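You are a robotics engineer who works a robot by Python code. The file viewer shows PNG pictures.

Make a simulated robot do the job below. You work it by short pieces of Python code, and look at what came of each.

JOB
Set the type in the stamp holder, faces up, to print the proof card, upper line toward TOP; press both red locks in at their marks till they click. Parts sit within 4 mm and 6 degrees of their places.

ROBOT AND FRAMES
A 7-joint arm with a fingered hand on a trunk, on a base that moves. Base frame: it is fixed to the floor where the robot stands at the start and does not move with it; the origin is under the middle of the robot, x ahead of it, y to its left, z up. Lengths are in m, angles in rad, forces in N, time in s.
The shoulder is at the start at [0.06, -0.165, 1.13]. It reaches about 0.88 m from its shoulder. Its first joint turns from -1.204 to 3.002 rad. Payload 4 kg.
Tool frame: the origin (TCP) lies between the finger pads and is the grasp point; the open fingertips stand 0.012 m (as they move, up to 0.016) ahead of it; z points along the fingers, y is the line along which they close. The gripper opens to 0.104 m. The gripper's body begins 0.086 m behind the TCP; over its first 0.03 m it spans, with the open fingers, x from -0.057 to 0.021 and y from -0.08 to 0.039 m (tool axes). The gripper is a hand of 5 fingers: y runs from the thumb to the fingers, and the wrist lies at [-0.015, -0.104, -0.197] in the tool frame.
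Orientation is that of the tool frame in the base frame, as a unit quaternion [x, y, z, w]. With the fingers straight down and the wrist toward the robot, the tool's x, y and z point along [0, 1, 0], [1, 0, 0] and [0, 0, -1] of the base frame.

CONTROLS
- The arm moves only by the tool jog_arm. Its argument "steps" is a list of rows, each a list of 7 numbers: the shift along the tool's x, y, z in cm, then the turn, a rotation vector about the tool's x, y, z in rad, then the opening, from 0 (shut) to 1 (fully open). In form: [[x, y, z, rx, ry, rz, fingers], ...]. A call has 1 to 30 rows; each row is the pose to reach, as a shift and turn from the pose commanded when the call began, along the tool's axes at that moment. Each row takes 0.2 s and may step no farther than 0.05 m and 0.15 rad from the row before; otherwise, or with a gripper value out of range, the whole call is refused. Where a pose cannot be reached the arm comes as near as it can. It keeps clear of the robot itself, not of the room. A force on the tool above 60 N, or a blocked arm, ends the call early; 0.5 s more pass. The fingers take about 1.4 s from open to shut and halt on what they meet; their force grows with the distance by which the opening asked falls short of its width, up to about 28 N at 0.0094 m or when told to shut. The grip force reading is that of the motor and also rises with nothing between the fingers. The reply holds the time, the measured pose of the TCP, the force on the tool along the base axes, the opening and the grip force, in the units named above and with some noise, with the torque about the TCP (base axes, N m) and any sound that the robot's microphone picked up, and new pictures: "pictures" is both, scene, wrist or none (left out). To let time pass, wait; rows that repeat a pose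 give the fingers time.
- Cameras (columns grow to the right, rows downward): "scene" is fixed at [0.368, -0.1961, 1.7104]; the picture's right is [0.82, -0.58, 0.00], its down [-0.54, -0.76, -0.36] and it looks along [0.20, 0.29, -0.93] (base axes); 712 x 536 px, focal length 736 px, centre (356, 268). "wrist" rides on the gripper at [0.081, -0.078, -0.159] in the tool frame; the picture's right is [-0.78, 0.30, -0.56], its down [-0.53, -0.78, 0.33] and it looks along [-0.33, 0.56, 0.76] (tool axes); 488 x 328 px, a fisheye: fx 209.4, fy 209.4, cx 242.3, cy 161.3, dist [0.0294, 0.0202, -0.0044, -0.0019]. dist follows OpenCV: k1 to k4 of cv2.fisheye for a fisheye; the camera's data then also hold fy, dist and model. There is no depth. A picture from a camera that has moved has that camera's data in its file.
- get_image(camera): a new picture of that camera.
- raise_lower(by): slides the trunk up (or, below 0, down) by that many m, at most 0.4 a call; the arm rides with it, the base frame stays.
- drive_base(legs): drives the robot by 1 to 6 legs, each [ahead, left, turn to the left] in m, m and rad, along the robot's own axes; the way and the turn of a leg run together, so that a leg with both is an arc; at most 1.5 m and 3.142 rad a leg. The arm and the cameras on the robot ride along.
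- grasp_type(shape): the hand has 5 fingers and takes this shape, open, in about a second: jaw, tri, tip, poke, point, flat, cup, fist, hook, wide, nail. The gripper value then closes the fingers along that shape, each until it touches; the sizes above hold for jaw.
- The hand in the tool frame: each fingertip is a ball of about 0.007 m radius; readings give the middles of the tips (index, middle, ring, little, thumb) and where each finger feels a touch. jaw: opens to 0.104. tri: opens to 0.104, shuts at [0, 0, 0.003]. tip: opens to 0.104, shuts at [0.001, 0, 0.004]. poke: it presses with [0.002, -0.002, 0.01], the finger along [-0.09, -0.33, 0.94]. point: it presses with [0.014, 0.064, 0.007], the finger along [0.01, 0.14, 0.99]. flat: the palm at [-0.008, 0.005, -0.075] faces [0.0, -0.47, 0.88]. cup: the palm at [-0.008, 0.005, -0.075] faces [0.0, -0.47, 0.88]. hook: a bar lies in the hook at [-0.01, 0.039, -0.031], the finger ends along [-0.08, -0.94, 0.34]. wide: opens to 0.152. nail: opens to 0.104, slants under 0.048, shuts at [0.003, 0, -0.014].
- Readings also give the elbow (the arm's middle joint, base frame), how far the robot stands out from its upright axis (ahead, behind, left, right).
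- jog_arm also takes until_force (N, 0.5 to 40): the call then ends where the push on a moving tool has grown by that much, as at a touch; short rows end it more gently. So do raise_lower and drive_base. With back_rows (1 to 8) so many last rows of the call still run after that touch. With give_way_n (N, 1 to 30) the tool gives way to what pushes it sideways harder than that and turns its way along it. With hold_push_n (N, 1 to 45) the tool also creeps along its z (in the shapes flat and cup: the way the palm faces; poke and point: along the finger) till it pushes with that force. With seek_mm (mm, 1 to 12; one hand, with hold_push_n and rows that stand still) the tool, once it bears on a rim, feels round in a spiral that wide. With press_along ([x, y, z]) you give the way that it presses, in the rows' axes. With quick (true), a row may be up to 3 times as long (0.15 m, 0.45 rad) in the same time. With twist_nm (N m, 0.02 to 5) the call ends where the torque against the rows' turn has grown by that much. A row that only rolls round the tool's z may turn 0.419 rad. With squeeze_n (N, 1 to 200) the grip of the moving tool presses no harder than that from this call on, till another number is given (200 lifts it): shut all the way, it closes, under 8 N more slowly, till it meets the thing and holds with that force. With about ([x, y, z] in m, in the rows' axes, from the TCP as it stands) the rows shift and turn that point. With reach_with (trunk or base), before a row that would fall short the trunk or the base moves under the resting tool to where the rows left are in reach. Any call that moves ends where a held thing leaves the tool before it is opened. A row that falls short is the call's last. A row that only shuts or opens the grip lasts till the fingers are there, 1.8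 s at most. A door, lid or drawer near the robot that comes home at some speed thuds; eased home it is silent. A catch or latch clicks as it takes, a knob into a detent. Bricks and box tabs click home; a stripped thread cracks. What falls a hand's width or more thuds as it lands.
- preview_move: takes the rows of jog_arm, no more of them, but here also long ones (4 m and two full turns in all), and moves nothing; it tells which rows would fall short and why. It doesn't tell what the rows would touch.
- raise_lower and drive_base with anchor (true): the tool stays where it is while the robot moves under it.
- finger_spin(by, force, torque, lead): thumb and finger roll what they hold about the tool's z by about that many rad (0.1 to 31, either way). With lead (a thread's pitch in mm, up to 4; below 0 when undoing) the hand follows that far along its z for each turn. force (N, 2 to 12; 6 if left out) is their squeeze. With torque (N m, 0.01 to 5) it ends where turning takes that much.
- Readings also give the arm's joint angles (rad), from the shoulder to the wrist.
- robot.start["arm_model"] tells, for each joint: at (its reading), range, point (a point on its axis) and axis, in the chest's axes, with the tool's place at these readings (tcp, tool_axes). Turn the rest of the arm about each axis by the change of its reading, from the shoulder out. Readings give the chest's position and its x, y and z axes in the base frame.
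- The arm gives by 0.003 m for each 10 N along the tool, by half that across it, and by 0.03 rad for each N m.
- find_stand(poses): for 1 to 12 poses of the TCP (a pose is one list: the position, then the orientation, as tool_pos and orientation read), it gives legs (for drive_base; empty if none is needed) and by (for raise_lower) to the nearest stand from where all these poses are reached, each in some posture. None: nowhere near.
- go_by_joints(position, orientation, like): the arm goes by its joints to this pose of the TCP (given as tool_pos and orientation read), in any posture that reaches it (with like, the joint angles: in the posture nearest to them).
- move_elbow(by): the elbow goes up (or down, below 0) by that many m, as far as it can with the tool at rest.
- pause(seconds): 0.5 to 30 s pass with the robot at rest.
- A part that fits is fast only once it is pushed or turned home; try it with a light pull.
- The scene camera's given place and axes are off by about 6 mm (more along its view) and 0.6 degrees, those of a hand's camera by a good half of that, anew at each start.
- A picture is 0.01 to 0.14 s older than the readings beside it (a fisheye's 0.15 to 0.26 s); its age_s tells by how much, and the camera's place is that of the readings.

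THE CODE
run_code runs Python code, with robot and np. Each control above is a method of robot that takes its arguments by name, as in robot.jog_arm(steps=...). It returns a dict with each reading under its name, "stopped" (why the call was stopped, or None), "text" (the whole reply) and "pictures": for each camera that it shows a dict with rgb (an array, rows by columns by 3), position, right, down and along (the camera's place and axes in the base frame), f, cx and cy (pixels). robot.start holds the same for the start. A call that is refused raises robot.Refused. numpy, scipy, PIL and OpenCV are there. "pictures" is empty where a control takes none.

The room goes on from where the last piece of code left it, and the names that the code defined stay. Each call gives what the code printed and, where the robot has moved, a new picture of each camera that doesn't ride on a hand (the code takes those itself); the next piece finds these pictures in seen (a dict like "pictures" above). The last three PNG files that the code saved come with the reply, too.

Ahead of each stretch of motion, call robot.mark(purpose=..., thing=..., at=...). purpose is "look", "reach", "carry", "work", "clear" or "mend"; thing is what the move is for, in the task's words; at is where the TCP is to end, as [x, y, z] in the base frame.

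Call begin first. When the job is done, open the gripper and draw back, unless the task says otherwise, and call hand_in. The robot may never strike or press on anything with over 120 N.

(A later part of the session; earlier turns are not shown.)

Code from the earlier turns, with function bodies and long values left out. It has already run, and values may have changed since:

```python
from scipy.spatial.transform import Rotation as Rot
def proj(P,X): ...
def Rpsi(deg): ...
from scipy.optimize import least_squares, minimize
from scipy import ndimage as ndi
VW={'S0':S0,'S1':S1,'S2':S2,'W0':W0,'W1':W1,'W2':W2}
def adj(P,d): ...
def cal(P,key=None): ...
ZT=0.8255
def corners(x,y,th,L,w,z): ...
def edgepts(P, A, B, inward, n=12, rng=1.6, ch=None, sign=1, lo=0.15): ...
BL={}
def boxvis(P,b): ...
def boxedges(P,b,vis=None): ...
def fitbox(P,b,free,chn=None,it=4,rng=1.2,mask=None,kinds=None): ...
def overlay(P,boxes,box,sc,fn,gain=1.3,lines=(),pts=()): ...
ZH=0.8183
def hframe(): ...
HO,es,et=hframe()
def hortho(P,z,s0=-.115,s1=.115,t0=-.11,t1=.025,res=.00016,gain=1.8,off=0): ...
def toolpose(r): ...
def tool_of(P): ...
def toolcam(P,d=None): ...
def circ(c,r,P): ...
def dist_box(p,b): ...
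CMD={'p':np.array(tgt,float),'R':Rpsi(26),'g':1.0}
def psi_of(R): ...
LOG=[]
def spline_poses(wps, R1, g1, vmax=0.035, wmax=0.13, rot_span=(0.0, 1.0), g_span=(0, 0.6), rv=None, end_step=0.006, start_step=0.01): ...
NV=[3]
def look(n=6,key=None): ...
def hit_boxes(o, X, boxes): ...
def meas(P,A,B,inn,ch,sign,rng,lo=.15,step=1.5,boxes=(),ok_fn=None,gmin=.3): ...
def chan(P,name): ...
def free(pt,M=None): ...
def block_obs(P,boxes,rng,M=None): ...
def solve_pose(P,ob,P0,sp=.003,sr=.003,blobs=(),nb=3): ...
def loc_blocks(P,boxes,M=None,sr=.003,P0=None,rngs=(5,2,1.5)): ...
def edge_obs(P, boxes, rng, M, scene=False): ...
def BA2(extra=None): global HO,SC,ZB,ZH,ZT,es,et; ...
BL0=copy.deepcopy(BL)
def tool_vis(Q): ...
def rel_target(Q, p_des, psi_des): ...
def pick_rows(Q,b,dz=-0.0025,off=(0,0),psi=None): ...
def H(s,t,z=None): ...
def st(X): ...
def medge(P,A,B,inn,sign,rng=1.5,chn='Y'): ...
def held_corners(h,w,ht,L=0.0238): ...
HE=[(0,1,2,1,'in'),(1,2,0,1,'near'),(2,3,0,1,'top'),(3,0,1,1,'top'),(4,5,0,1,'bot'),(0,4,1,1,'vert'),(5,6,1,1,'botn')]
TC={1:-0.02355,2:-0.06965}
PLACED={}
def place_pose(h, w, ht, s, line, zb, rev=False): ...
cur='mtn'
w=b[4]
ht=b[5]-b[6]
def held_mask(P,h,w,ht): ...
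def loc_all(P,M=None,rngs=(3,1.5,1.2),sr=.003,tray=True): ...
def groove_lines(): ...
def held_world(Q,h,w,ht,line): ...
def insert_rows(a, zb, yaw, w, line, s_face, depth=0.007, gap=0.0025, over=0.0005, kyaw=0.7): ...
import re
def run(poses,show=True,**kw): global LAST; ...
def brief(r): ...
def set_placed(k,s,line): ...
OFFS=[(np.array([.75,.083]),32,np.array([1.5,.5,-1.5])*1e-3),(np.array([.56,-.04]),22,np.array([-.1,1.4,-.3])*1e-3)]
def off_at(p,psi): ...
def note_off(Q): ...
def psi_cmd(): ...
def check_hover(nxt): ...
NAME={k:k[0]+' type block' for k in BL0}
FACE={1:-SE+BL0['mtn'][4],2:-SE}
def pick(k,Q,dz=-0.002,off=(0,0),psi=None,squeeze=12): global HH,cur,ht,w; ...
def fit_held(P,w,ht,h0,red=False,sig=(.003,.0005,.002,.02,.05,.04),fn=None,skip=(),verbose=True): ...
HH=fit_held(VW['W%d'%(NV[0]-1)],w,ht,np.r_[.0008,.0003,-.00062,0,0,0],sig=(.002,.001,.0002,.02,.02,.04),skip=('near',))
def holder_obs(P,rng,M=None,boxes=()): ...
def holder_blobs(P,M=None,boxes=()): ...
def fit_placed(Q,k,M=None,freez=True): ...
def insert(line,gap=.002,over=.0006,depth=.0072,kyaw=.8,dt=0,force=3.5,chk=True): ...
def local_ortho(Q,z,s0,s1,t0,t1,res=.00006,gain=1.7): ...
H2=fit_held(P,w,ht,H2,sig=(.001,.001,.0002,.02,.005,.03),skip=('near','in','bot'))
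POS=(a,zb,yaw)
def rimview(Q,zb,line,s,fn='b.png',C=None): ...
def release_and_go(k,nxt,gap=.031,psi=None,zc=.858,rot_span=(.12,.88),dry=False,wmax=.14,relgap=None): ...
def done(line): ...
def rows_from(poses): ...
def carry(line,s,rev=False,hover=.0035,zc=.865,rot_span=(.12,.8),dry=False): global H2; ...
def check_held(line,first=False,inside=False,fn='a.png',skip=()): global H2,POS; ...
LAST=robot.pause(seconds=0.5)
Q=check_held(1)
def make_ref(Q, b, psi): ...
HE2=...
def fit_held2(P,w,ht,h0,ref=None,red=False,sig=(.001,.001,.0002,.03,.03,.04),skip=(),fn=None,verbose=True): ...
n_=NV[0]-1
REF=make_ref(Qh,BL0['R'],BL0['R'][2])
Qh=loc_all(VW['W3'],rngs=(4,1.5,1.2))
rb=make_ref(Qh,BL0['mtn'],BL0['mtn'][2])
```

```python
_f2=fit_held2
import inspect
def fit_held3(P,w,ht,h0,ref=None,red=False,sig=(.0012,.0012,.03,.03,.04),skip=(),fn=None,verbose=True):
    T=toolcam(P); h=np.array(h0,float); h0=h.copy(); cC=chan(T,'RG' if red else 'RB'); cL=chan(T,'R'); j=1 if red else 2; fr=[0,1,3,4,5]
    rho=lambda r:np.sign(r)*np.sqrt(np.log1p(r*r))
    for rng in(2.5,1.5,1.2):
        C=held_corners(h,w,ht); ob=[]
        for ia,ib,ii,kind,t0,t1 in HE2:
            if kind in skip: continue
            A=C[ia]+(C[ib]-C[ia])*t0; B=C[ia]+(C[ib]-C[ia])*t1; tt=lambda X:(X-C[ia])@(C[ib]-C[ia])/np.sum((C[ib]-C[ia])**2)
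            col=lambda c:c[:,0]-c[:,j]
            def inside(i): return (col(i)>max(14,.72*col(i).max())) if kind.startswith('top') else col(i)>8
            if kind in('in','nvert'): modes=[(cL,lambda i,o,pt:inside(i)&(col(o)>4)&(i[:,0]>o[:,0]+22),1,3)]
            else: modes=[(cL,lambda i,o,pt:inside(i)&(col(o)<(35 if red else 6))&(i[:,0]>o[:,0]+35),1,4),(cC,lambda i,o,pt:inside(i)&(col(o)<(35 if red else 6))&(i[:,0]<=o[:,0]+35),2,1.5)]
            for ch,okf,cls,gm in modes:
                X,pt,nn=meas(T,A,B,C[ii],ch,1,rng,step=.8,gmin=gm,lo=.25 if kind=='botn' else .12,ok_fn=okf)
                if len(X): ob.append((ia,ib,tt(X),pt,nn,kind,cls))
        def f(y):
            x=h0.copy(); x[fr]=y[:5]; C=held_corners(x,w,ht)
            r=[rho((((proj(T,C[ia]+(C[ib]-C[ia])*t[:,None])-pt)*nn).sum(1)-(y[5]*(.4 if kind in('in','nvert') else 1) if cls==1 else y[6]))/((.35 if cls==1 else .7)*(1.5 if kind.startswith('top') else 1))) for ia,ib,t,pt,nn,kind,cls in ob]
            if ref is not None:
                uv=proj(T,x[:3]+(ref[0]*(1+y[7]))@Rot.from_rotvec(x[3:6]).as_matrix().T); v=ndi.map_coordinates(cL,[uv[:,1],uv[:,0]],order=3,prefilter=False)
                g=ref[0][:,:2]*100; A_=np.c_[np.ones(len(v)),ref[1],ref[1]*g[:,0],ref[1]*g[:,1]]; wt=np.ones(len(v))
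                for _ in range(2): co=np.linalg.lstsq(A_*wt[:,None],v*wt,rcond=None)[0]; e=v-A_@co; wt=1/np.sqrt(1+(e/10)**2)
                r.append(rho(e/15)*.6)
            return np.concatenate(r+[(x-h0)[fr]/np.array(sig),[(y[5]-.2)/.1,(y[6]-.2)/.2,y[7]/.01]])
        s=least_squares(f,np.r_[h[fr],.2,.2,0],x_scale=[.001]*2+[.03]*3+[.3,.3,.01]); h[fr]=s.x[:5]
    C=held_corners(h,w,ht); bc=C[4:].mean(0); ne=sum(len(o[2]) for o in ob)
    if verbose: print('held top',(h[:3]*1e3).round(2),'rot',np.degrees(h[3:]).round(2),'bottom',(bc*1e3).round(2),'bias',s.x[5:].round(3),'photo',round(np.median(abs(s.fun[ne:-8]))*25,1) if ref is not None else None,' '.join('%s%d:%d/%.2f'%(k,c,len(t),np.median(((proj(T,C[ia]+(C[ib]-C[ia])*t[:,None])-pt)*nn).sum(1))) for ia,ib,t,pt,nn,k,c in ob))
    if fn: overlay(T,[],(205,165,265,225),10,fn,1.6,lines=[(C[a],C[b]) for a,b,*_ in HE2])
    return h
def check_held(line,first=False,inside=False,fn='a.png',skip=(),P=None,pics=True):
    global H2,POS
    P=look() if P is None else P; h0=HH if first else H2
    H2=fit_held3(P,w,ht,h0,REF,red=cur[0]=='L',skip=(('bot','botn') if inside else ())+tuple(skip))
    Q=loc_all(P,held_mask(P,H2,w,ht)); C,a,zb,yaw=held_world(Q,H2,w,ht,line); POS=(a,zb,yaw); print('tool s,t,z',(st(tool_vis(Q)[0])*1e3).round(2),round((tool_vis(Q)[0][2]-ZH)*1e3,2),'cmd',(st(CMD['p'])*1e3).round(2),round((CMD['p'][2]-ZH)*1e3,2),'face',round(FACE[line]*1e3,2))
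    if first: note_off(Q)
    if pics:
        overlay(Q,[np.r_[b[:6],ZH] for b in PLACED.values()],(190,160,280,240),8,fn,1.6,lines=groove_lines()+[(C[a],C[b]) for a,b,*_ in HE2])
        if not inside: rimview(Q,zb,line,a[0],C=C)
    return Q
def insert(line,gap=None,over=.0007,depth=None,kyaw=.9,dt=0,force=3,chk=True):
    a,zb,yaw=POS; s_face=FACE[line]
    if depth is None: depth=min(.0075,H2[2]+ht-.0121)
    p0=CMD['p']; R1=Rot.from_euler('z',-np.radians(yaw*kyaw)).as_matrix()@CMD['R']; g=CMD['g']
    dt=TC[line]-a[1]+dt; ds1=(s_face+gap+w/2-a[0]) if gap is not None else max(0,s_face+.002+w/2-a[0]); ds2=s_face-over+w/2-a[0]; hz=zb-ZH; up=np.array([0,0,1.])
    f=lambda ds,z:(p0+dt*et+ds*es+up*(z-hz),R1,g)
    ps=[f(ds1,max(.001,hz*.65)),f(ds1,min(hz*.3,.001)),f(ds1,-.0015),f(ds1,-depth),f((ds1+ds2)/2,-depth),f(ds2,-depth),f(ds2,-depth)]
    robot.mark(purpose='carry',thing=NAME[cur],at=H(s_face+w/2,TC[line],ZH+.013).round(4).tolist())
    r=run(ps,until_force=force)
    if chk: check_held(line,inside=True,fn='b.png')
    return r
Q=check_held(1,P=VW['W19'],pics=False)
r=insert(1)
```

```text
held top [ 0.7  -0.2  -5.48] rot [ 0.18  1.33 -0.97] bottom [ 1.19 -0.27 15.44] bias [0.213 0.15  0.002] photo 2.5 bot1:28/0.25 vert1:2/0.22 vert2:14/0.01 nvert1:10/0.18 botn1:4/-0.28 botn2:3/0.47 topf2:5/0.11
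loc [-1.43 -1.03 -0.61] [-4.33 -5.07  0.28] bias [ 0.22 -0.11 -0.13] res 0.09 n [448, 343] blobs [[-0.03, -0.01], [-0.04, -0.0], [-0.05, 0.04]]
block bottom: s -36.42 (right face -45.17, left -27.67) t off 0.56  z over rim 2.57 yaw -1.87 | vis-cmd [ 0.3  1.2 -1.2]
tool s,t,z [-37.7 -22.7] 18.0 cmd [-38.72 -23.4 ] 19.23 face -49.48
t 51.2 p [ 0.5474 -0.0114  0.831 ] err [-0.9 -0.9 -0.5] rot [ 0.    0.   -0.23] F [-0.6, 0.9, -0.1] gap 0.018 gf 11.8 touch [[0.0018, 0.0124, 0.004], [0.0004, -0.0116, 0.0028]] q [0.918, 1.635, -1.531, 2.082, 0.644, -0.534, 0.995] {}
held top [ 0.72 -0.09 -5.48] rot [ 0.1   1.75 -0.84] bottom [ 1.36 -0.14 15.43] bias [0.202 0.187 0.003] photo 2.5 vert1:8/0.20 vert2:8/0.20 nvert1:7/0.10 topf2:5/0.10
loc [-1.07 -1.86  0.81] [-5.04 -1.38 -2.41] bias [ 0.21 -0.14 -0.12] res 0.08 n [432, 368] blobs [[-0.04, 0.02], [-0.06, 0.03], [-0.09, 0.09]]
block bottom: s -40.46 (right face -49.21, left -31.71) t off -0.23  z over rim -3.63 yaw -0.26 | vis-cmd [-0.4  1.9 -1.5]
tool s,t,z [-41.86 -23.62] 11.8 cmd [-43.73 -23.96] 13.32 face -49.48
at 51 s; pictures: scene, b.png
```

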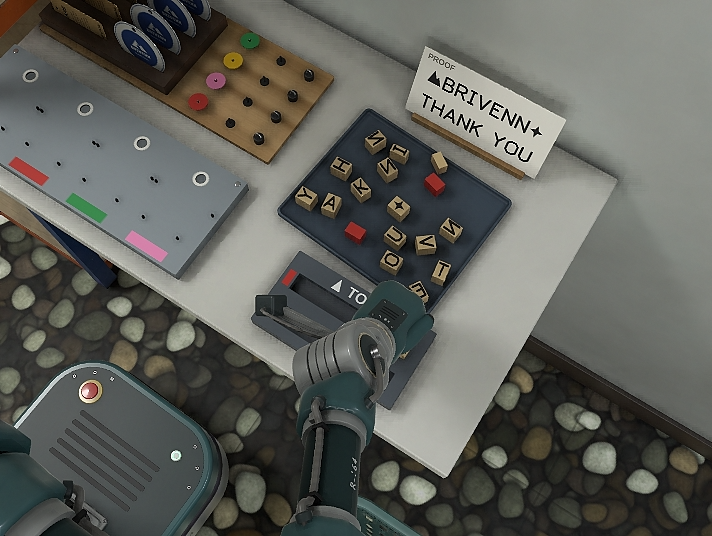

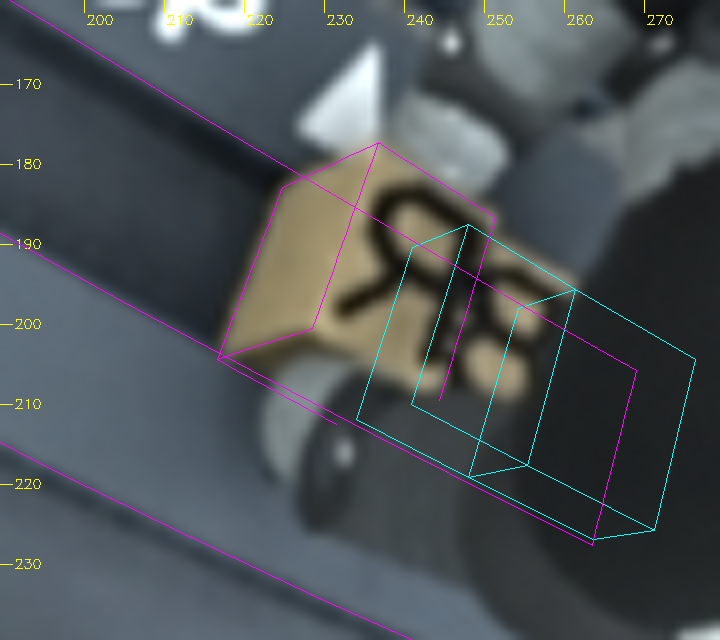

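```python
def pick(k,Q,dz=-0.0015,off=(0,0),psi=None,squeeze=12):
    global HH,cur,w,ht,REF
    b=BL[k]; psi=b[2] if psi is None else psi; Rr=Rpsi(psi)
    REF=make_ref(Q,b,psi) if k not in('L1','L2','blank') else None
    des=np.array([b[0],b[1],b[5]+dz])+Rr[:,0]*off[0]+Rr[:,1]*(off[1]-.0003)
    p1,R1=rel_target(Q,des,psi); p0=CMD['p']; g=CMD['g']; print('corr',((p1-p0)*1e3).round(1),round((psi_of(R1)-psi_of(CMD['R'])+180)%360-180,2))
    ps=[(np.r_[p0[:2]+(p1-p0)[:2]*a,p0[2]+(p1-p0)[2]*c],R1,g) for a,c in((1,.2),(1,.55),(1,.88),(1,1))]+[(p1,R1,0.0)]
    robot.mark(purpose='reach',thing=NAME[k],at=des.round(4).tolist())
    r=run(ps,squeeze_n=squeeze)
    cur=k; w=b[4]; ht=b[5]-b[6]; BL.pop(k)
    P=look(); h0=np.array([-off[0],.0003,dz,0,0,0]); Q=loc_all(P,held_mask(P,h0,w,ht)); note_off(Q); p,R=tool_vis(Q)
    h0[:3]=R.T@(np.array([b[0],b[1],b[5]])-p); print('expected',(h0[:3]*1e3).round(2),'vis-cmd',((p-CMD['p'])*1e3).round(1)); h0[1]=.0003
    HH=fit_held3(P,w,ht,h0,REF,red=k[0]=='L',sig=(.002,.0012,.02,.02,.04),fn='b.png')
    return Q
def release_and_go(k,nxt,gap=.031,psi=None,zc=.860,rot_span=(.12,.82),dry=False,wmax=.14,relgap=None):
    b=BL[nxt]; psi=b[2] if psi is None else psi; g=gap/.104; p0=CMD['p'].copy(); R0=CMD['R']; gr=g if relgap is None else relgap/.104
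    hov=np.array([b[0],b[1],ZT+.018]); hov=hov-off_at(hov,psi); d=hov-p0; g0=CMD['g']; CMD['g']=gr
    ps=spline_poses([np.r_[p0[:2],.848],np.r_[(p0+d*.15)[:2],zc],np.r_[(p0+d*.88)[:2],zc],hov+[0,0,.007],hov],Rpsi(psi),g,rot_span=rot_span,g_span=(.15,.7),rv=np.array([0,0,np.radians(psi-psi_cmd())]),start_step=.008,end_step=.002,wmax=wmax)
    CMD['g']=g0; ps=ps[:-1]+[(hov+[0,0,.001],ps[-1][1],g),ps[-1],ps[-1]]
    pv=robot.preview_move(steps=rows_from(ps[:30]))['text'].split('\nfingertips')[0]; print(len(ps),pv)
    if dry or not pv.startswith('every row'): return None
    robot.mark(purpose='clear',thing=NAME[k],at=np.r_[p0[:2],.848].round(4).tolist())
    run([(p0,R0,gr)],show=False)
    robot.mark(purpose='reach',thing=NAME[nxt],at=[round(b[0],4),round(b[1],4),round(b[5]-.0015,4)])
    r=run(ps[:30])
    if len(ps)>30: r=run(ps[30:])
    return check_hover(nxt)
done(1)
Q=release_and_go('R','T')
```

```text
10 every row is in reach
t 54.9 p [0.6605 0.0096 0.8469] err [-1.   0.2  0.8] rot [-0.08  0.31  0.06] F [0.3, -0.4, -0.7] gap 0.0299 gf 0.0 touch None q [1.072, 1.398, -1.459, 1.693, 1.274, -0.572, 0.248] {}
loc [ 0.06 -1.31 -0.39] [-5.56 -1.65 -0.11] bias [ 0.25 -0.08  0.11] res 0.14 n [657, 173] blobs [[0.02, -0.04], [-0.15, 0.3]]
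tool [0.6607 0.0099 0.8456] 30.44 block in tool [-0.4  1.8 18.1] vis-cmd [-0.8  0.5 -0.5]
at 55 s; pictures: scene, a.png
```

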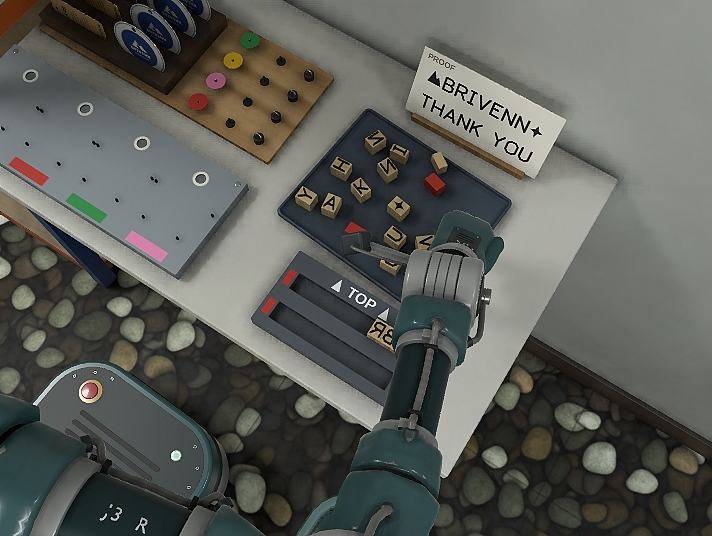

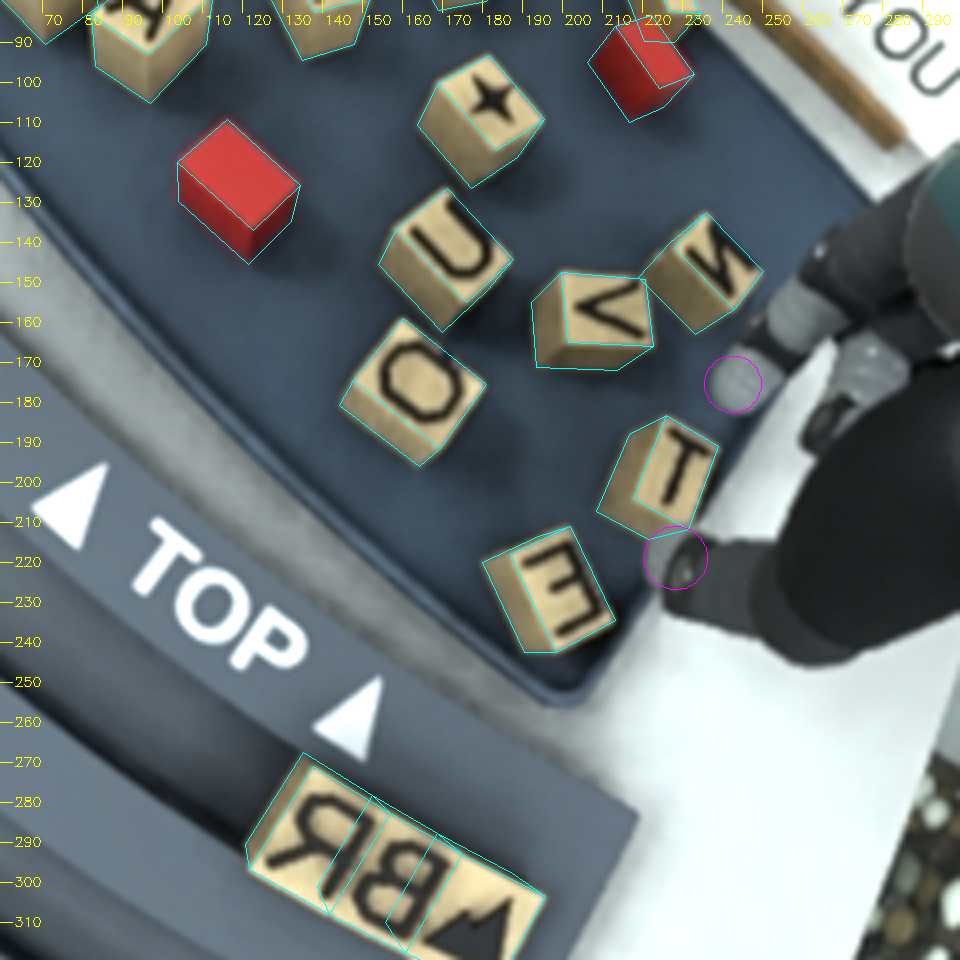

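```python
Q=pick('T',Q)
if 0.017<LAST['finger_gap']<0.025: Q=carry(2,FACE[2]+w/2+.0035)
```

```text
corr [  1.3   0.4 -19.6] -0.09
t 57.3 p [0.6623 0.0093 0.8267] err [-0.5 -0.5  0.2] rot [-0.08  0.31  0.16] F [0.2, -0.3, -0.3] gap 0.0205 gf 11.9 touch [[-0.0005, 0.012, 0.0043], [-0.0005, -0.0119, 0.0018]] q [1.038, 1.372, -1.47, 1.658, 1.253, -0.531, 0.258] {}
loc [-1.06 -0.92 -0.39] [-5.24 -1.36 -1.65] bias [ 0.26 -0.04  0.11] res 0.14 n [629, 153] blobs [[0.03, -0.06], [-0.25, 0.29]]
expected [ 0.12 -0.02 -1.31] vis-cmd [-0.5  0.6 -0.3]
held top [-0.31  0.78 -1.31] rot [ 0.2   0.34 -1.52] bottom [-0.19  0.7  19.62] bias [0.327 0.208 0.012] photo 3.0 bot1:28/0.40 vert1:15/0.30 nvert1:9/0.50 botn1:2/0.40 botn2:4/0.15 in1:8/0.35 topr1:14/0.30 topr2:4/0.40 topf2:2/0.15
11 every row is in reach
t 60.4 p [ 0.5158 -0.0576  0.8425] err [-1.3  0.9  0.6] rot [ 0.1   0.35 -0.06] F [-0.8, -0.7, -0.6] gap 0.0187 gf 12.0 touch [[-0.0002, 0.0122, 0.0043], [-0.0005, -0.0119, 0.0036]] q [1.031, 1.805, -1.679, 2.124, 0.737, -0.431, 0.855] {}
held top [-0.62  0.92 -1.31] rot [ 1.25  0.14 -0.42] bottom [-0.58  0.46 19.61] bias [0.209 0.216 0.009] photo 2.4 bot1:27/0.29 vert1:15/0.10 nvert1:11/0.20 botn1:4/0.20 botn2:4/0.35 topr1:16/0.20 topf2:2/-0.05
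loc [-0.37 -1.47 -0.02] [-5.48 -4.44 -0.49] bias [ 0.22 -0.16 -0.07] res 0.08 n [351, 256] blobs [[-0.03, 0.01], [-0.04, 0.08], [-0.09, 0.02]]
block bottom: s -75.70 (right face -83.85, left -67.55) t off -1.79  z over rim 3.51 yaw -1.12 | vis-cmd [-1.2  0.9 -0.6]
tool s,t,z [-75.17 -71.69] 23.13 cmd [-76.51 -70.91] 23.75 face -87.05
at 60 s; pictures: scene, a.png, b.png
```

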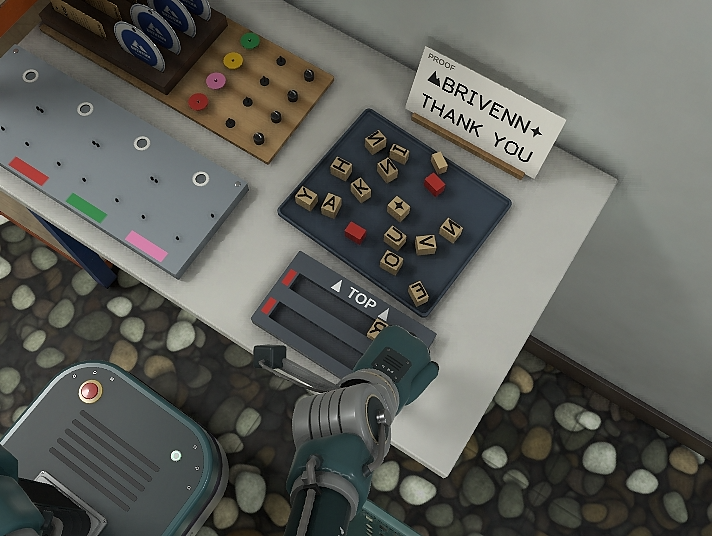

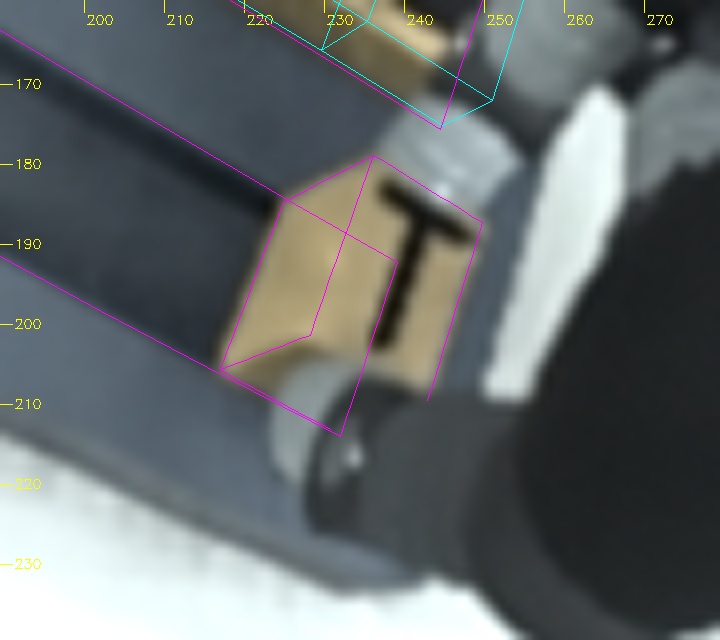

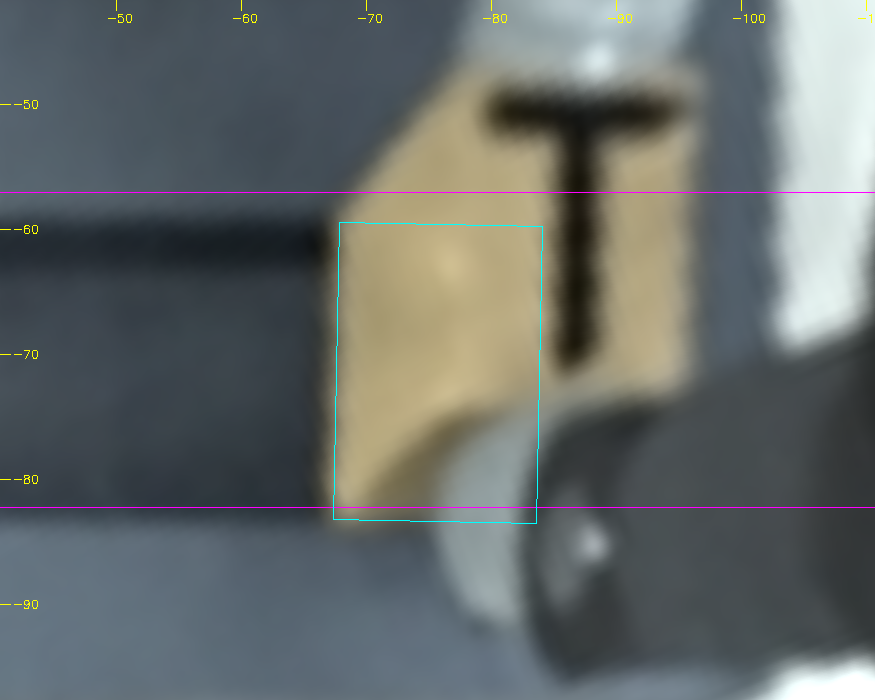

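```python
def align(line,zto=.0015,gap=.003,kyaw=.9,pics=False):
    a,zb,yaw=POS; p0=CMD['p']; R1=Rot.from_euler('z',-np.radians(yaw*kyaw)).as_matrix()@CMD['R']
    ds=FACE[line]+gap+w/2-a[0]; ds=0 if abs(ds)<.001 and gap>=.002 else ds
    p1=p0+(TC[line]-a[1])*et+ds*es; dz=min(0,zto-(zb-ZH))
    robot.mark(purpose='carry',thing=NAME[cur],at=H(FACE[line]+w/2,TC[line],ZH+.013).round(4).tolist())
    run([(p1+[0,0,dz*.5],R1,0),(p1+[0,0,dz],R1,0),(p1+[0,0,dz],R1,0)])
    return check_held(line,pics=pics)
def set_in(line,over=.001):
    a,zb,yaw=POS
    if abs(a[1]-TC[line])>.0006 or abs(yaw)>2: align(line)
    a,zb,yaw=POS
    if abs(a[1]-TC[line])>.001 or abs(yaw)>2: print('still off'); return None
    return insert(line,over=over)
r=set_in(2)
```

```text
t 61.1 p [ 0.5187 -0.0582  0.8409] err [-0.1 -0.4  1. ] rot [-0.16 -0.03  0.01] F [0.1, -0.1, 0.4] gap 0.0187 gf 12.0 touch [[0.0002, 0.0129, 0.0037], [0.0003, -0.0119, 0.0031]] q [1.025, 1.799, -1.676, 2.114, 0.737, -0.419, 0.838] {}
held top [-0.63  0.9  -1.31] rot [ 1.24  0.24 -0.19] bottom [-0.55  0.45 19.61] bias [0.237 0.225 0.01 ] photo 2.7 bot1:27/0.31 vert1:15/0.12 nvert1:10/0.39 botn1:3/0.17 botn2:4/0.37 in1:1/0.78 topr1:17/0.20 topf2:3/-0.09
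loc [ 0.71 -1.11 -0.06] [-4.97 -4.02 -1.67] bias [ 0.21 -0.14 -0.11] res 0.08 n [352, 260] blobs [[-0.03, 0.02], [-0.05, 0.06], [-0.08, -0.01]]
block bottom: s -76.76 (right face -84.91, left -68.61) t off 1.05  z over rim 1.64 yaw -0.36 | vis-cmd [ 0.   0.4 -0.5]
tool s,t,z [-76.13 -68.93] 21.25 cmd [-76.51 -69.12] 21.73 face -87.05
still off
at 61 s; pictures: scene
```

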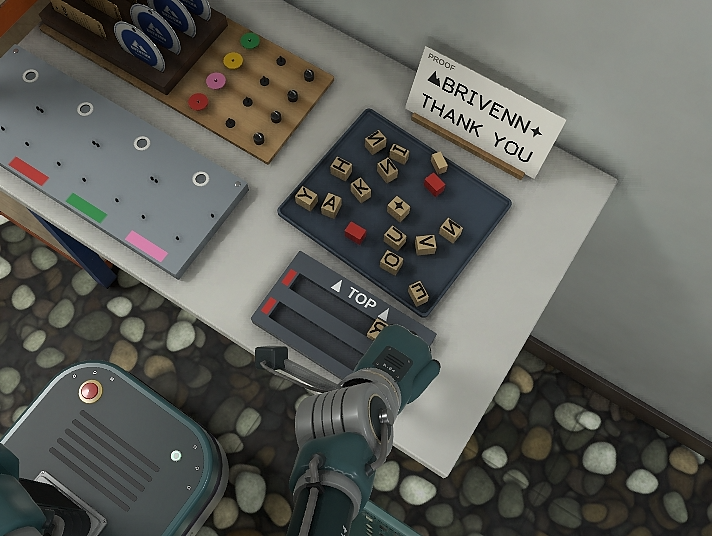

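```python
r=insert(2,over=.001,dt=+.00052)
```

```text
t 62.8 p [ 0.5203 -0.0617  0.8304] err [ 0.9 -0.8 -0.4] rot [0.  0.  0.1] F [-1.3, 0.0, 1.2] gap 0.0185 gf 11.7 touch [[-0.0001, 0.012, 0.0038], [-0.0002, -0.0124, 0.0034]] q [1.019, 1.782, -1.696, 2.087, 0.71, -0.391, 0.85] {}
held top [-0.62  0.48 -1.31] rot [ 0.52  0.11 -0.12] bottom [-0.58  0.29 19.61] bias [ 0.218  0.177 -0.   ] photo 2.9 vert1:15/0.20 nvert1:1/0.64 in1:6/0.49 topr1:16/0.19 topf2:3/-0.08
loc [-1.42 -0.83 -0.58] [-5.16 -1.96 -1.17] bias [ 0.23 -0.14 -0.13] res 0.07 n [330, 269] blobs [[-0.04, 0.01], [-0.05, 0.02], [-0.15, 0.01]]
block bottom: s -78.04 (right face -86.19, left -69.89) t off 1.03  z over rim -8.34 yaw 0.09 | vis-cmd [-0.   2.4 -1.3]
tool s,t,z [-77.44 -68.8 ] 11.27 cmd [-79.65 -69.65] 12.59 face -87.05
at 63 s; pictures: scene, b.png
```

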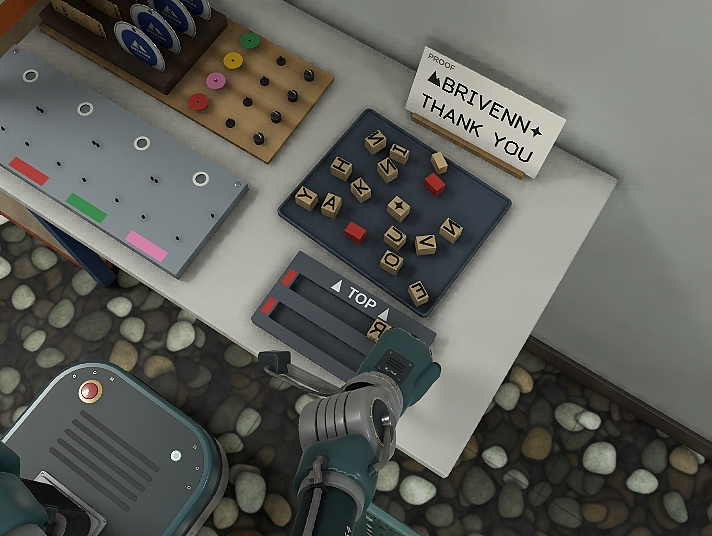

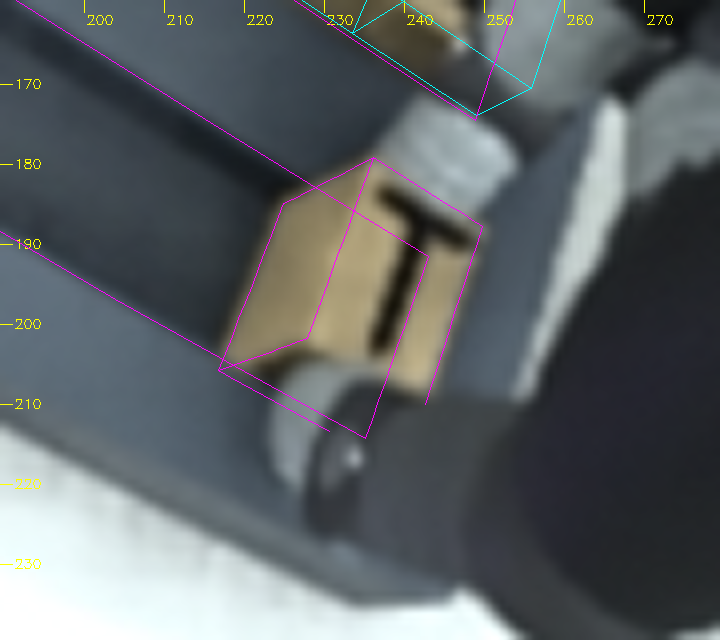

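```python
def refit(Q,k,M=None):
    b=BL[k].copy(); red=k[0]=='L'; oth=[c for j,c in BL.items() if j!=k]
    okf=lambda i,o,pt:(i[:,0]-i[:,2]>8)&(o[:,0]-o[:,2]<(25 if red else 3))&free(pt,M)
    for rng in(2.5,1.2):
        vis=boxvis(Q,b); ob=[]
        for i,(kind,A,B,inn) in enumerate(boxedges(Q,b,vis)):
            if kind=='top_in': continue
            X,pt,nn=meas(Q,A,B,inn,chan(Q,'R'),1,rng,step=1,boxes=oth,ok_fn=okf,gmin=4); ob.append((i,(X-A)@(B-A)/((B-A)@(B-A)),pt,nn))
        def f(x):
            c=b.copy(); c[:3]=x[:3]; E=boxedges(Q,c,vis)
            return np.concatenate([(((proj(Q,E[i][1]+(E[i][2]-E[i][1])*t[:,None])-pt)*nn).sum(1)-x[3])/.4 for i,t,pt,nn in ob]+[(x[:3]-BL[k][:3])/[.003,.003,5],[(x[3]-.25)/.1]])
        s=least_squares(f,np.r_[b[:3],.25],loss='cauchy',x_scale=[.001,.001,3,.3]); b[:3]=s.x[:3]
    return b,sum(len(o[1]) for o in ob)
def check_hover(nxt):
    P=look(); Q=loc_all(P,rngs=(4,1.5,1.2)); note_off(Q); p,R=tool_vis(Q); b,n_=refit(Q,nxt); d=b-BL[nxt]
    print('refit',(d[:2]*1e3).round(2),d[2].round(2),n_)
    if n_>30 and (np.linalg.norm(d[:2])>.0006 or abs(d[2])>1.5): BL[nxt]=b; print('updated')
    b=BL[nxt]
    print('tool',p,round(psi_of(R),2),'block in tool',(R.T@(np.array([b[0],b[1],b[5]])-p)*1e3).round(1),'vis-cmd',((p-CMD['p'])*1e3).round(1))
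    tips=np.array(LAST['fingertips'])
    overlay(Q,list(BL.values())+[np.r_[b[:6],ZH] for b in PLACED.values()],(90,90,320,310),4,'a.png',1.5,lines=sum([circ(p+R@t,.007,Q) for t in tips[[0,4]]],[]))
    return Q
done(2)
Q=release_and_go('T','H',gap=.030,relgap=.029)
```

```text
20 every row is in reach
t 68.1 p [0.6452 0.2098 0.8457] err [ 1.9 -0.9 -0.3] rot [-0.14  0.09 -0.08] F [-0.3, -0.1, -0.5] gap 0.0295 gf 0.0 touch None q [1.171, 0.794, -1.346, 1.169, 1.986, -1.264, -1.44] {}
loc [ 1.46  0.32 -1.02] [-0.87 -2.94  0.3 ] bias [ 0.33 -0.02  0.62] res 0.16 n [580, 59] blobs [[-0.18, 0.54], [-0.1, 0.01]]
refit [-0.28  0.17] -0.45 61
tool [0.6454 0.2095 0.8465] 114.85 block in tool [ 0.6  2.5 19. ] vis-cmd [ 2.  -1.2  0.4]
at 68 s; pictures: scene, a.png
```

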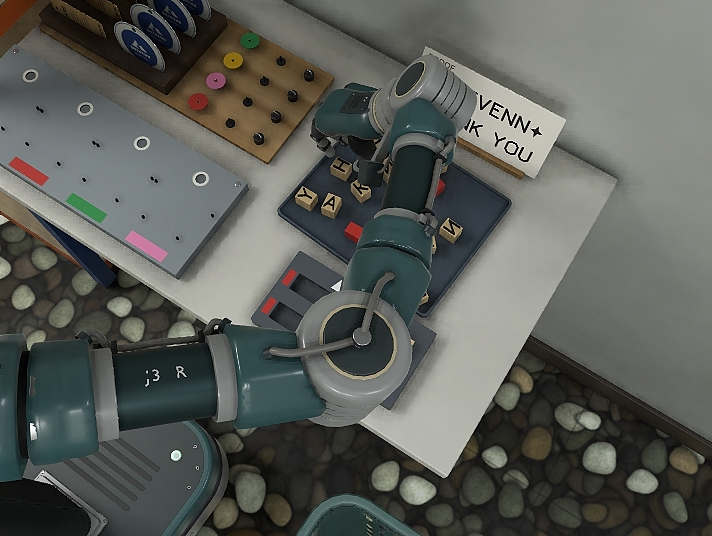

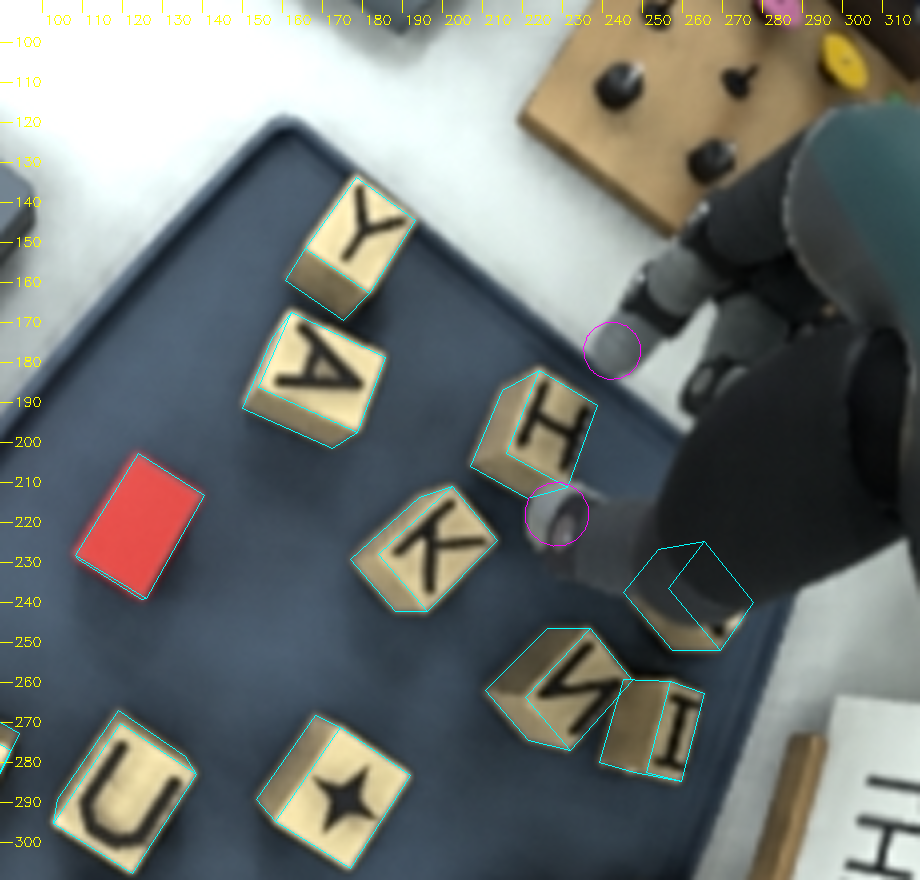

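```python
_pp=place_pose
def place_pose(h,w,ht,s,line,zb,rev=False):
    h=h.copy(); h[5]=.25*h[5]-np.radians(.25); h[3]*=.5; h[4]*=.5
    return _pp(h,w,ht,s,line,zb,rev)
def held_ok(): return 0.016<LAST['finger_gap']<0.025 and LAST['gripper_force']>6
Q=pick('H',Q,off=(0,.0005))
if held_ok(): Q=carry(2,FACE[2]+w/2+.004,hover=.003)
```

```text
corr [ -1.7   2.1 -20.5] -0.06
t 70.1 p [0.6441 0.2146 0.8254] err [ 2.4  1.8 -0.1] rot [ 0.    0.   -0.02] F [1.2, -0.1, 0.0] gap 0.0216 gf 11.7 touch [[-0.0001, 0.0113, 0.0046], [0.0, -0.0117, 0.0029]] q [1.136, 0.773, -1.344, 1.143, 1.977, -1.239, -1.466] {}
loc [-0.34  0.09 -0.99] [-3.16  0.08 -0.6 ] bias [0.33 0.16 0.42] res 0.13 n [542, 59] blobs [[-0.19, 0.33]]
expected [ 0.57 -1.02 -2.7 ] vis-cmd [ 2.2 -0.2 -0.8]
held top [ 0.67  0.98 -2.7 ] rot [-0.79  0.51 -0.44] bottom [ 0.86  1.27 18.22] bias [0.287 0.199 0.005] photo 2.6 bot1:28/0.29 vert1:15/0.49 nvert1:10/-0.00 botn1:7/0.41 topf1:5/-0.10 topf2:9/0.20
20 every row is in reach
t 74.2 p [ 0.5103 -0.0422  0.8385] err [-1.3  0.5 -1.5] rot [0.16 0.03 0.18] F [0.4, -0.9, 0.0] gap 0.021 gf 11.7 touch [[0.0012, 0.0123, 0.0034], [0.0009, -0.0125, 0.0036]] q [0.962, 1.784, -1.63, 2.154, 0.641, -0.438, 0.949] {}
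held top [ 1.31  1.39 -2.7 ] rot [0.43 1.71 0.39] bottom [ 1.94  1.23 18.21] bias [0.313 0.154 0.   ] photo 3.5 bot1:28/0.29 vert1:16/0.40 nvert1:9/0.18 botn1:7/0.38 topf2:16/0.01
loc [ 0.38 -2.1   1.23] [-5.4  -2.04 -2.65] bias [ 0.2  -0.15 -0.16] res 0.08 n [351, 239] blobs [[-0.02, -0.01], [-0.07, 0.02], [-0.08, -0.0]]
block bottom: s -55.92 (right face -64.95, left -46.89) t off 1.35  z over rim 2.04 yaw -0.62 | vis-cmd [-0.1  2.  -1.6]
tool s,t,z [-57.92 -69.44] 20.25 cmd [-59.81 -70.07] 21.84 face -70.75
at 74 s; pictures: scene, a.png, b.png
```

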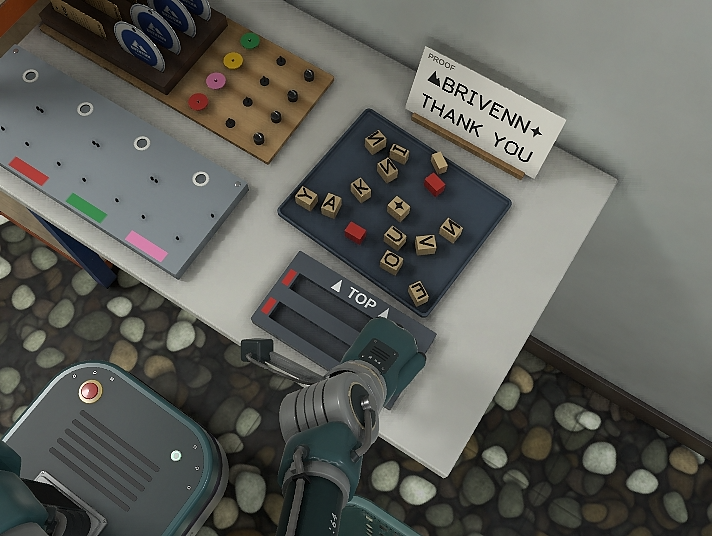

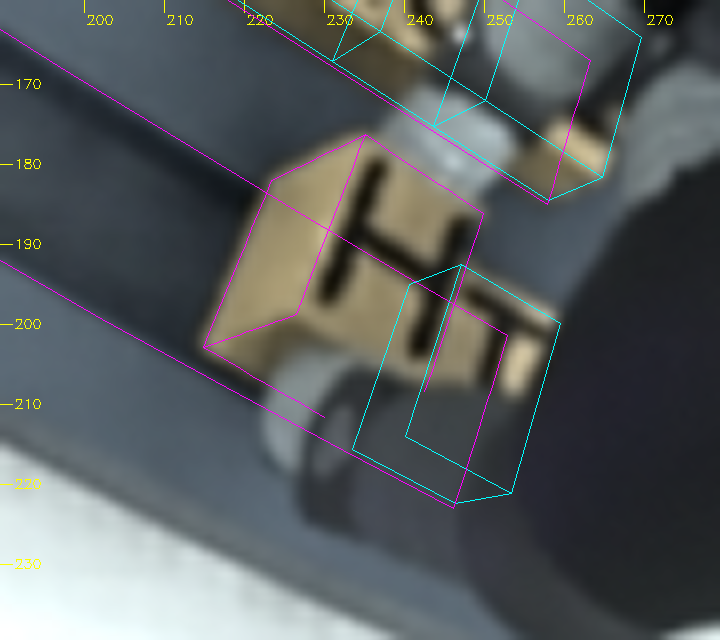

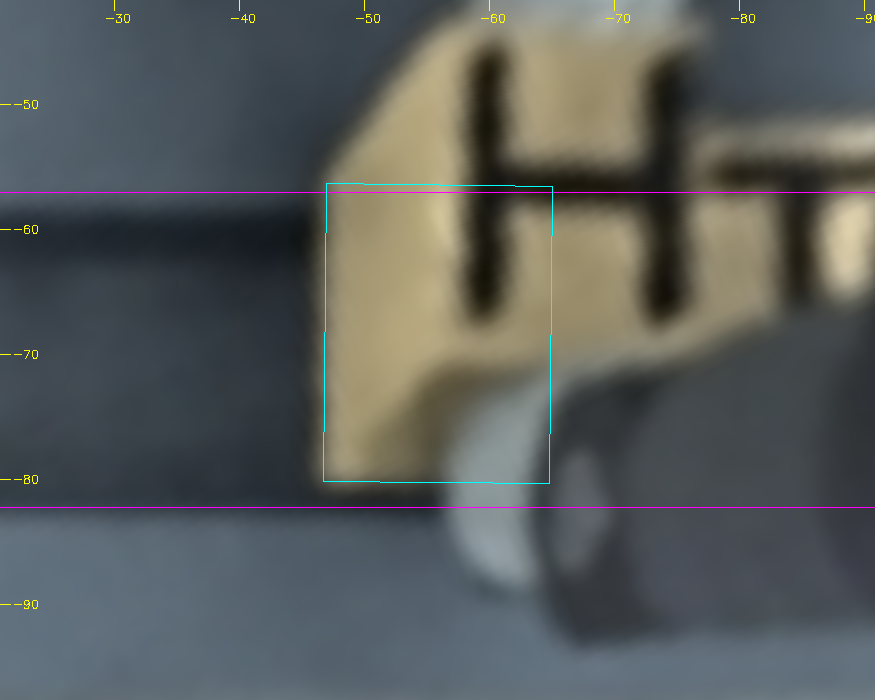

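```python
def touch_y():
    ys=[]
    for tx in LOG[::-1]:
        m=re.search(r'touch: \[\[([^\]]*)\], -, -, -, \[([^\]]*)\]\]',tx)
        if not m: break
        ys.append((float(m.group(1).split(',')[1])+float(m.group(2).split(',')[1]))/2)
    return np.mean(ys) if ys else None
def fuse(h):
    ty=touch_y()
    if ty is None: return h
    yv=h[1]-np.sin(h[3])*(.0035-h[2]); dy=.5*(ty+.00078-yv); dy=np.clip(dy,-.0006,.0006); print('touch y %.2f vis y %.2f -> dy %.2f'%(ty*1e3,yv*1e3,dy*1e3))
    h=h.copy(); h[:3]+=dy*np.array([-1.04,1,2.05]); return h
def check_held(line,first=False,inside=False,fn='a.png',skip=(),P=None,pics=True):
    global H2,POS
    P=look() if P is None else P; h0=HH if first else H2
    H2=fit_held3(P,w,ht,h0,REF,red=cur[0]=='L',skip=(('bot','botn') if inside else ())+tuple(skip))
    if first: H2=fuse(H2)
    Q=loc_all(P,held_mask(P,H2,w,ht)); C,a,zb,yaw=held_world(Q,H2,w,ht,line); POS=(a,zb,yaw); print('tool s,t,z',(st(tool_vis(Q)[0])*1e3).round(2),round((tool_vis(Q)[0][2]-ZH)*1e3,2),'cmd',(st(CMD['p'])*1e3).round(2),round((CMD['p'][2]-ZH)*1e3,2),'face',round(FACE[line]*1e3,2))
    if first: note_off(Q)
    if pics:
        overlay(Q,[np.r_[b[:6],ZH] for b in PLACED.values()],(190,160,280,240),8,fn,1.6,lines=groove_lines()+[(C[a],C[b]) for a,b,*_ in HE2])
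    return Q
Q=check_held(2,first=True,P=VW['W%d'%(NV[0]-1)],pics=False); OFFS.pop()
r=insert(2,over=.0018,dt=+.0001)
```

```text
held top [ 1.31  1.39 -2.7 ] rot [0.43 1.71 0.39] bottom [ 1.94  1.23 18.21] bias [0.313 0.154 0.   ] photo 3.5 bot1:28/0.29 vert1:16/0.40 nvert1:9/0.18 botn1:7/0.38 topf2:16/0.01
touch y -0.15 vis y 1.34 -> dy -0.36
loc [ 0.38 -2.1   1.23] [-5.4  -2.04 -2.65] bias [ 0.2  -0.15 -0.16] res 0.08 n [351, 239] blobs [[-0.02, -0.01], [-0.07, 0.02], [-0.08, -0.0]]
block bottom: s -55.55 (right face -64.58, left -46.52) t off 1.00  z over rim 2.78 yaw -0.62 | vis-cmd [-0.1  2.  -1.6]
tool s,t,z [-57.92 -69.44] 20.25 cmd [-59.81 -70.07] 21.84 face -70.75
STOPPED stopped in row 7: the force on the tool changed by as much as was asked; the commanded pose now lies on the row's line, as far along as the tool got
t 76.4 p [ 0.513  -0.047   0.8318] err [ 0.4  0.7 -0.1] rot [0.45 0.25 0.13] F [-0.3, 1.8, 1.2] gap 0.021 gf 12.1 touch [[0.0015, 0.0124, 0.0035], [0.0016, -0.0114, 0.0027]] q [0.942, 1.78, -1.632, 2.121, 0.658, -0.393, 0.922] {}
held top [ 1.84  1.05 -3.43] rot [-0.38  2.9   0.27] bottom [ 2.9   1.19 17.46] bias [ 0.33   0.169 -0.005] photo 3.2 vert1:16/0.50 nvert1:8/0.25 topf2:16/0.05
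loc [-0.27 -1.07  0.69] [-4.85 -3.58 -1.29] bias [ 0.22 -0.14 -0.14] res 0.07 n [339, 248] blobs [[-0.05, -0.0], [-0.04, 0.01], [-0.17, 0.03]]
block bottom: s -61.80 (right face -70.83, left -52.78) t off 0.27  z over rim -4.26 yaw 0.21 | vis-cmd [ 0.5  0.1 -0.5]
tool s,t,z [-64.87 -70.46] 13.18 cmd [-64.79 -70.97] 13.68 face -70.75
at 76 s; pictures: scene, b.png
```

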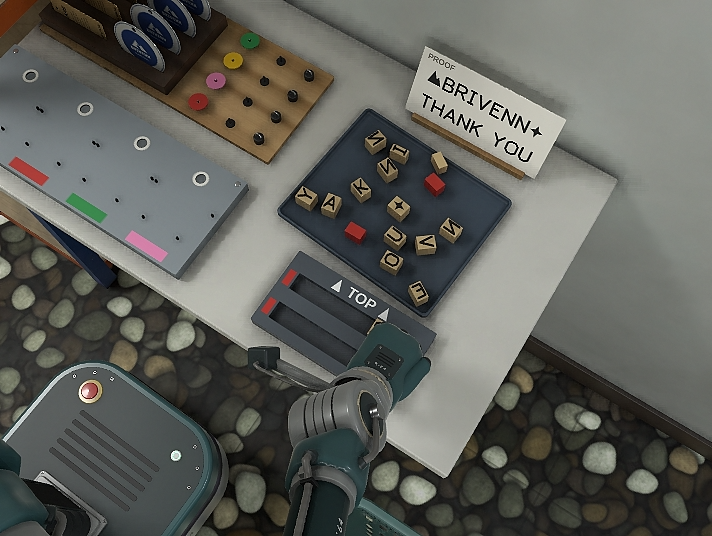

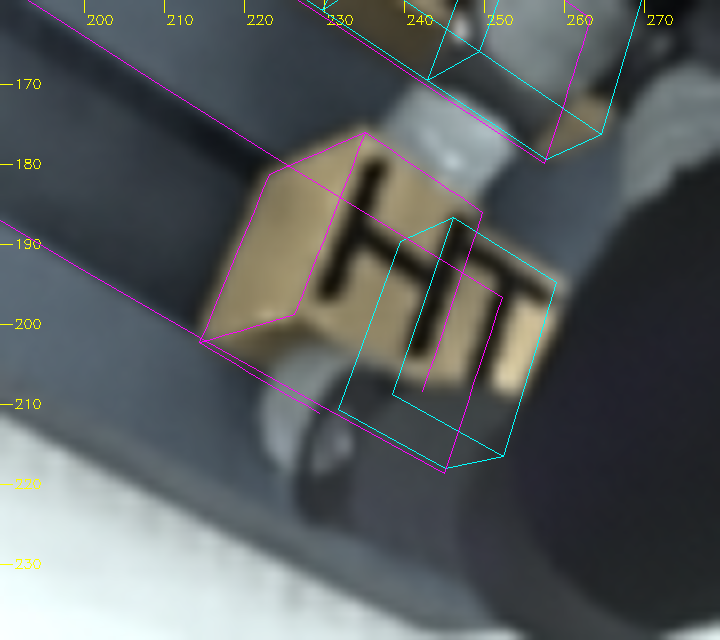

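```python
def reanchor(extra=0.0004):
    P=VW['W%d'%(NV[0]-1)]; Q=loc_all(P,held_mask(P,H2,w,ht)); p,R=tool_vis(Q); old=CMD['p'].copy()
    CMD['p']=p-off_at(p,psi_cmd())-extra*es; print('reanchor',((CMD['p']-old)*1e3).round(1))
reanchor(); done(2)
Q=release_and_go('H','A',gap=.031,relgap=.029)
```

```text
loc [-0.27 -1.07  0.69] [-4.85 -3.58 -1.29] bias [ 0.22 -0.14 -0.14] res 0.07 n [339, 248] blobs [[-0.05, -0.0], [-0.04, 0.01], [-0.17, 0.03]]
reanchor [ 1.2 -1.8  0.7]
13 every row is in reach
t 80.7 p [0.5989 0.1712 0.8471] err [-0.6 -0.7  1.1] rot [ 0.31  0.09 -0.14] F [-0.8, -0.4, 0.8] gap 0.0298 gf 0.2 touch None q [1.038, 1.161, -1.415, 1.972, 0.747, -0.869, 0.881] {}
loc [-0.36 -2.02  0.85] [-1.99 -0.89  0.32] bias [0.22 0.36 0.  ] res 0.11 n [260, 21] blobs [[0.01, 0.07]]
refit [-0.1   0.12] 0.2 71
tool [0.6005 0.1737 0.8459] 31.11 block in tool [-1.2 -0.8 18.4] vis-cmd [ 1.   1.8 -0.1]
at 81 s; pictures: scene, a.png
```

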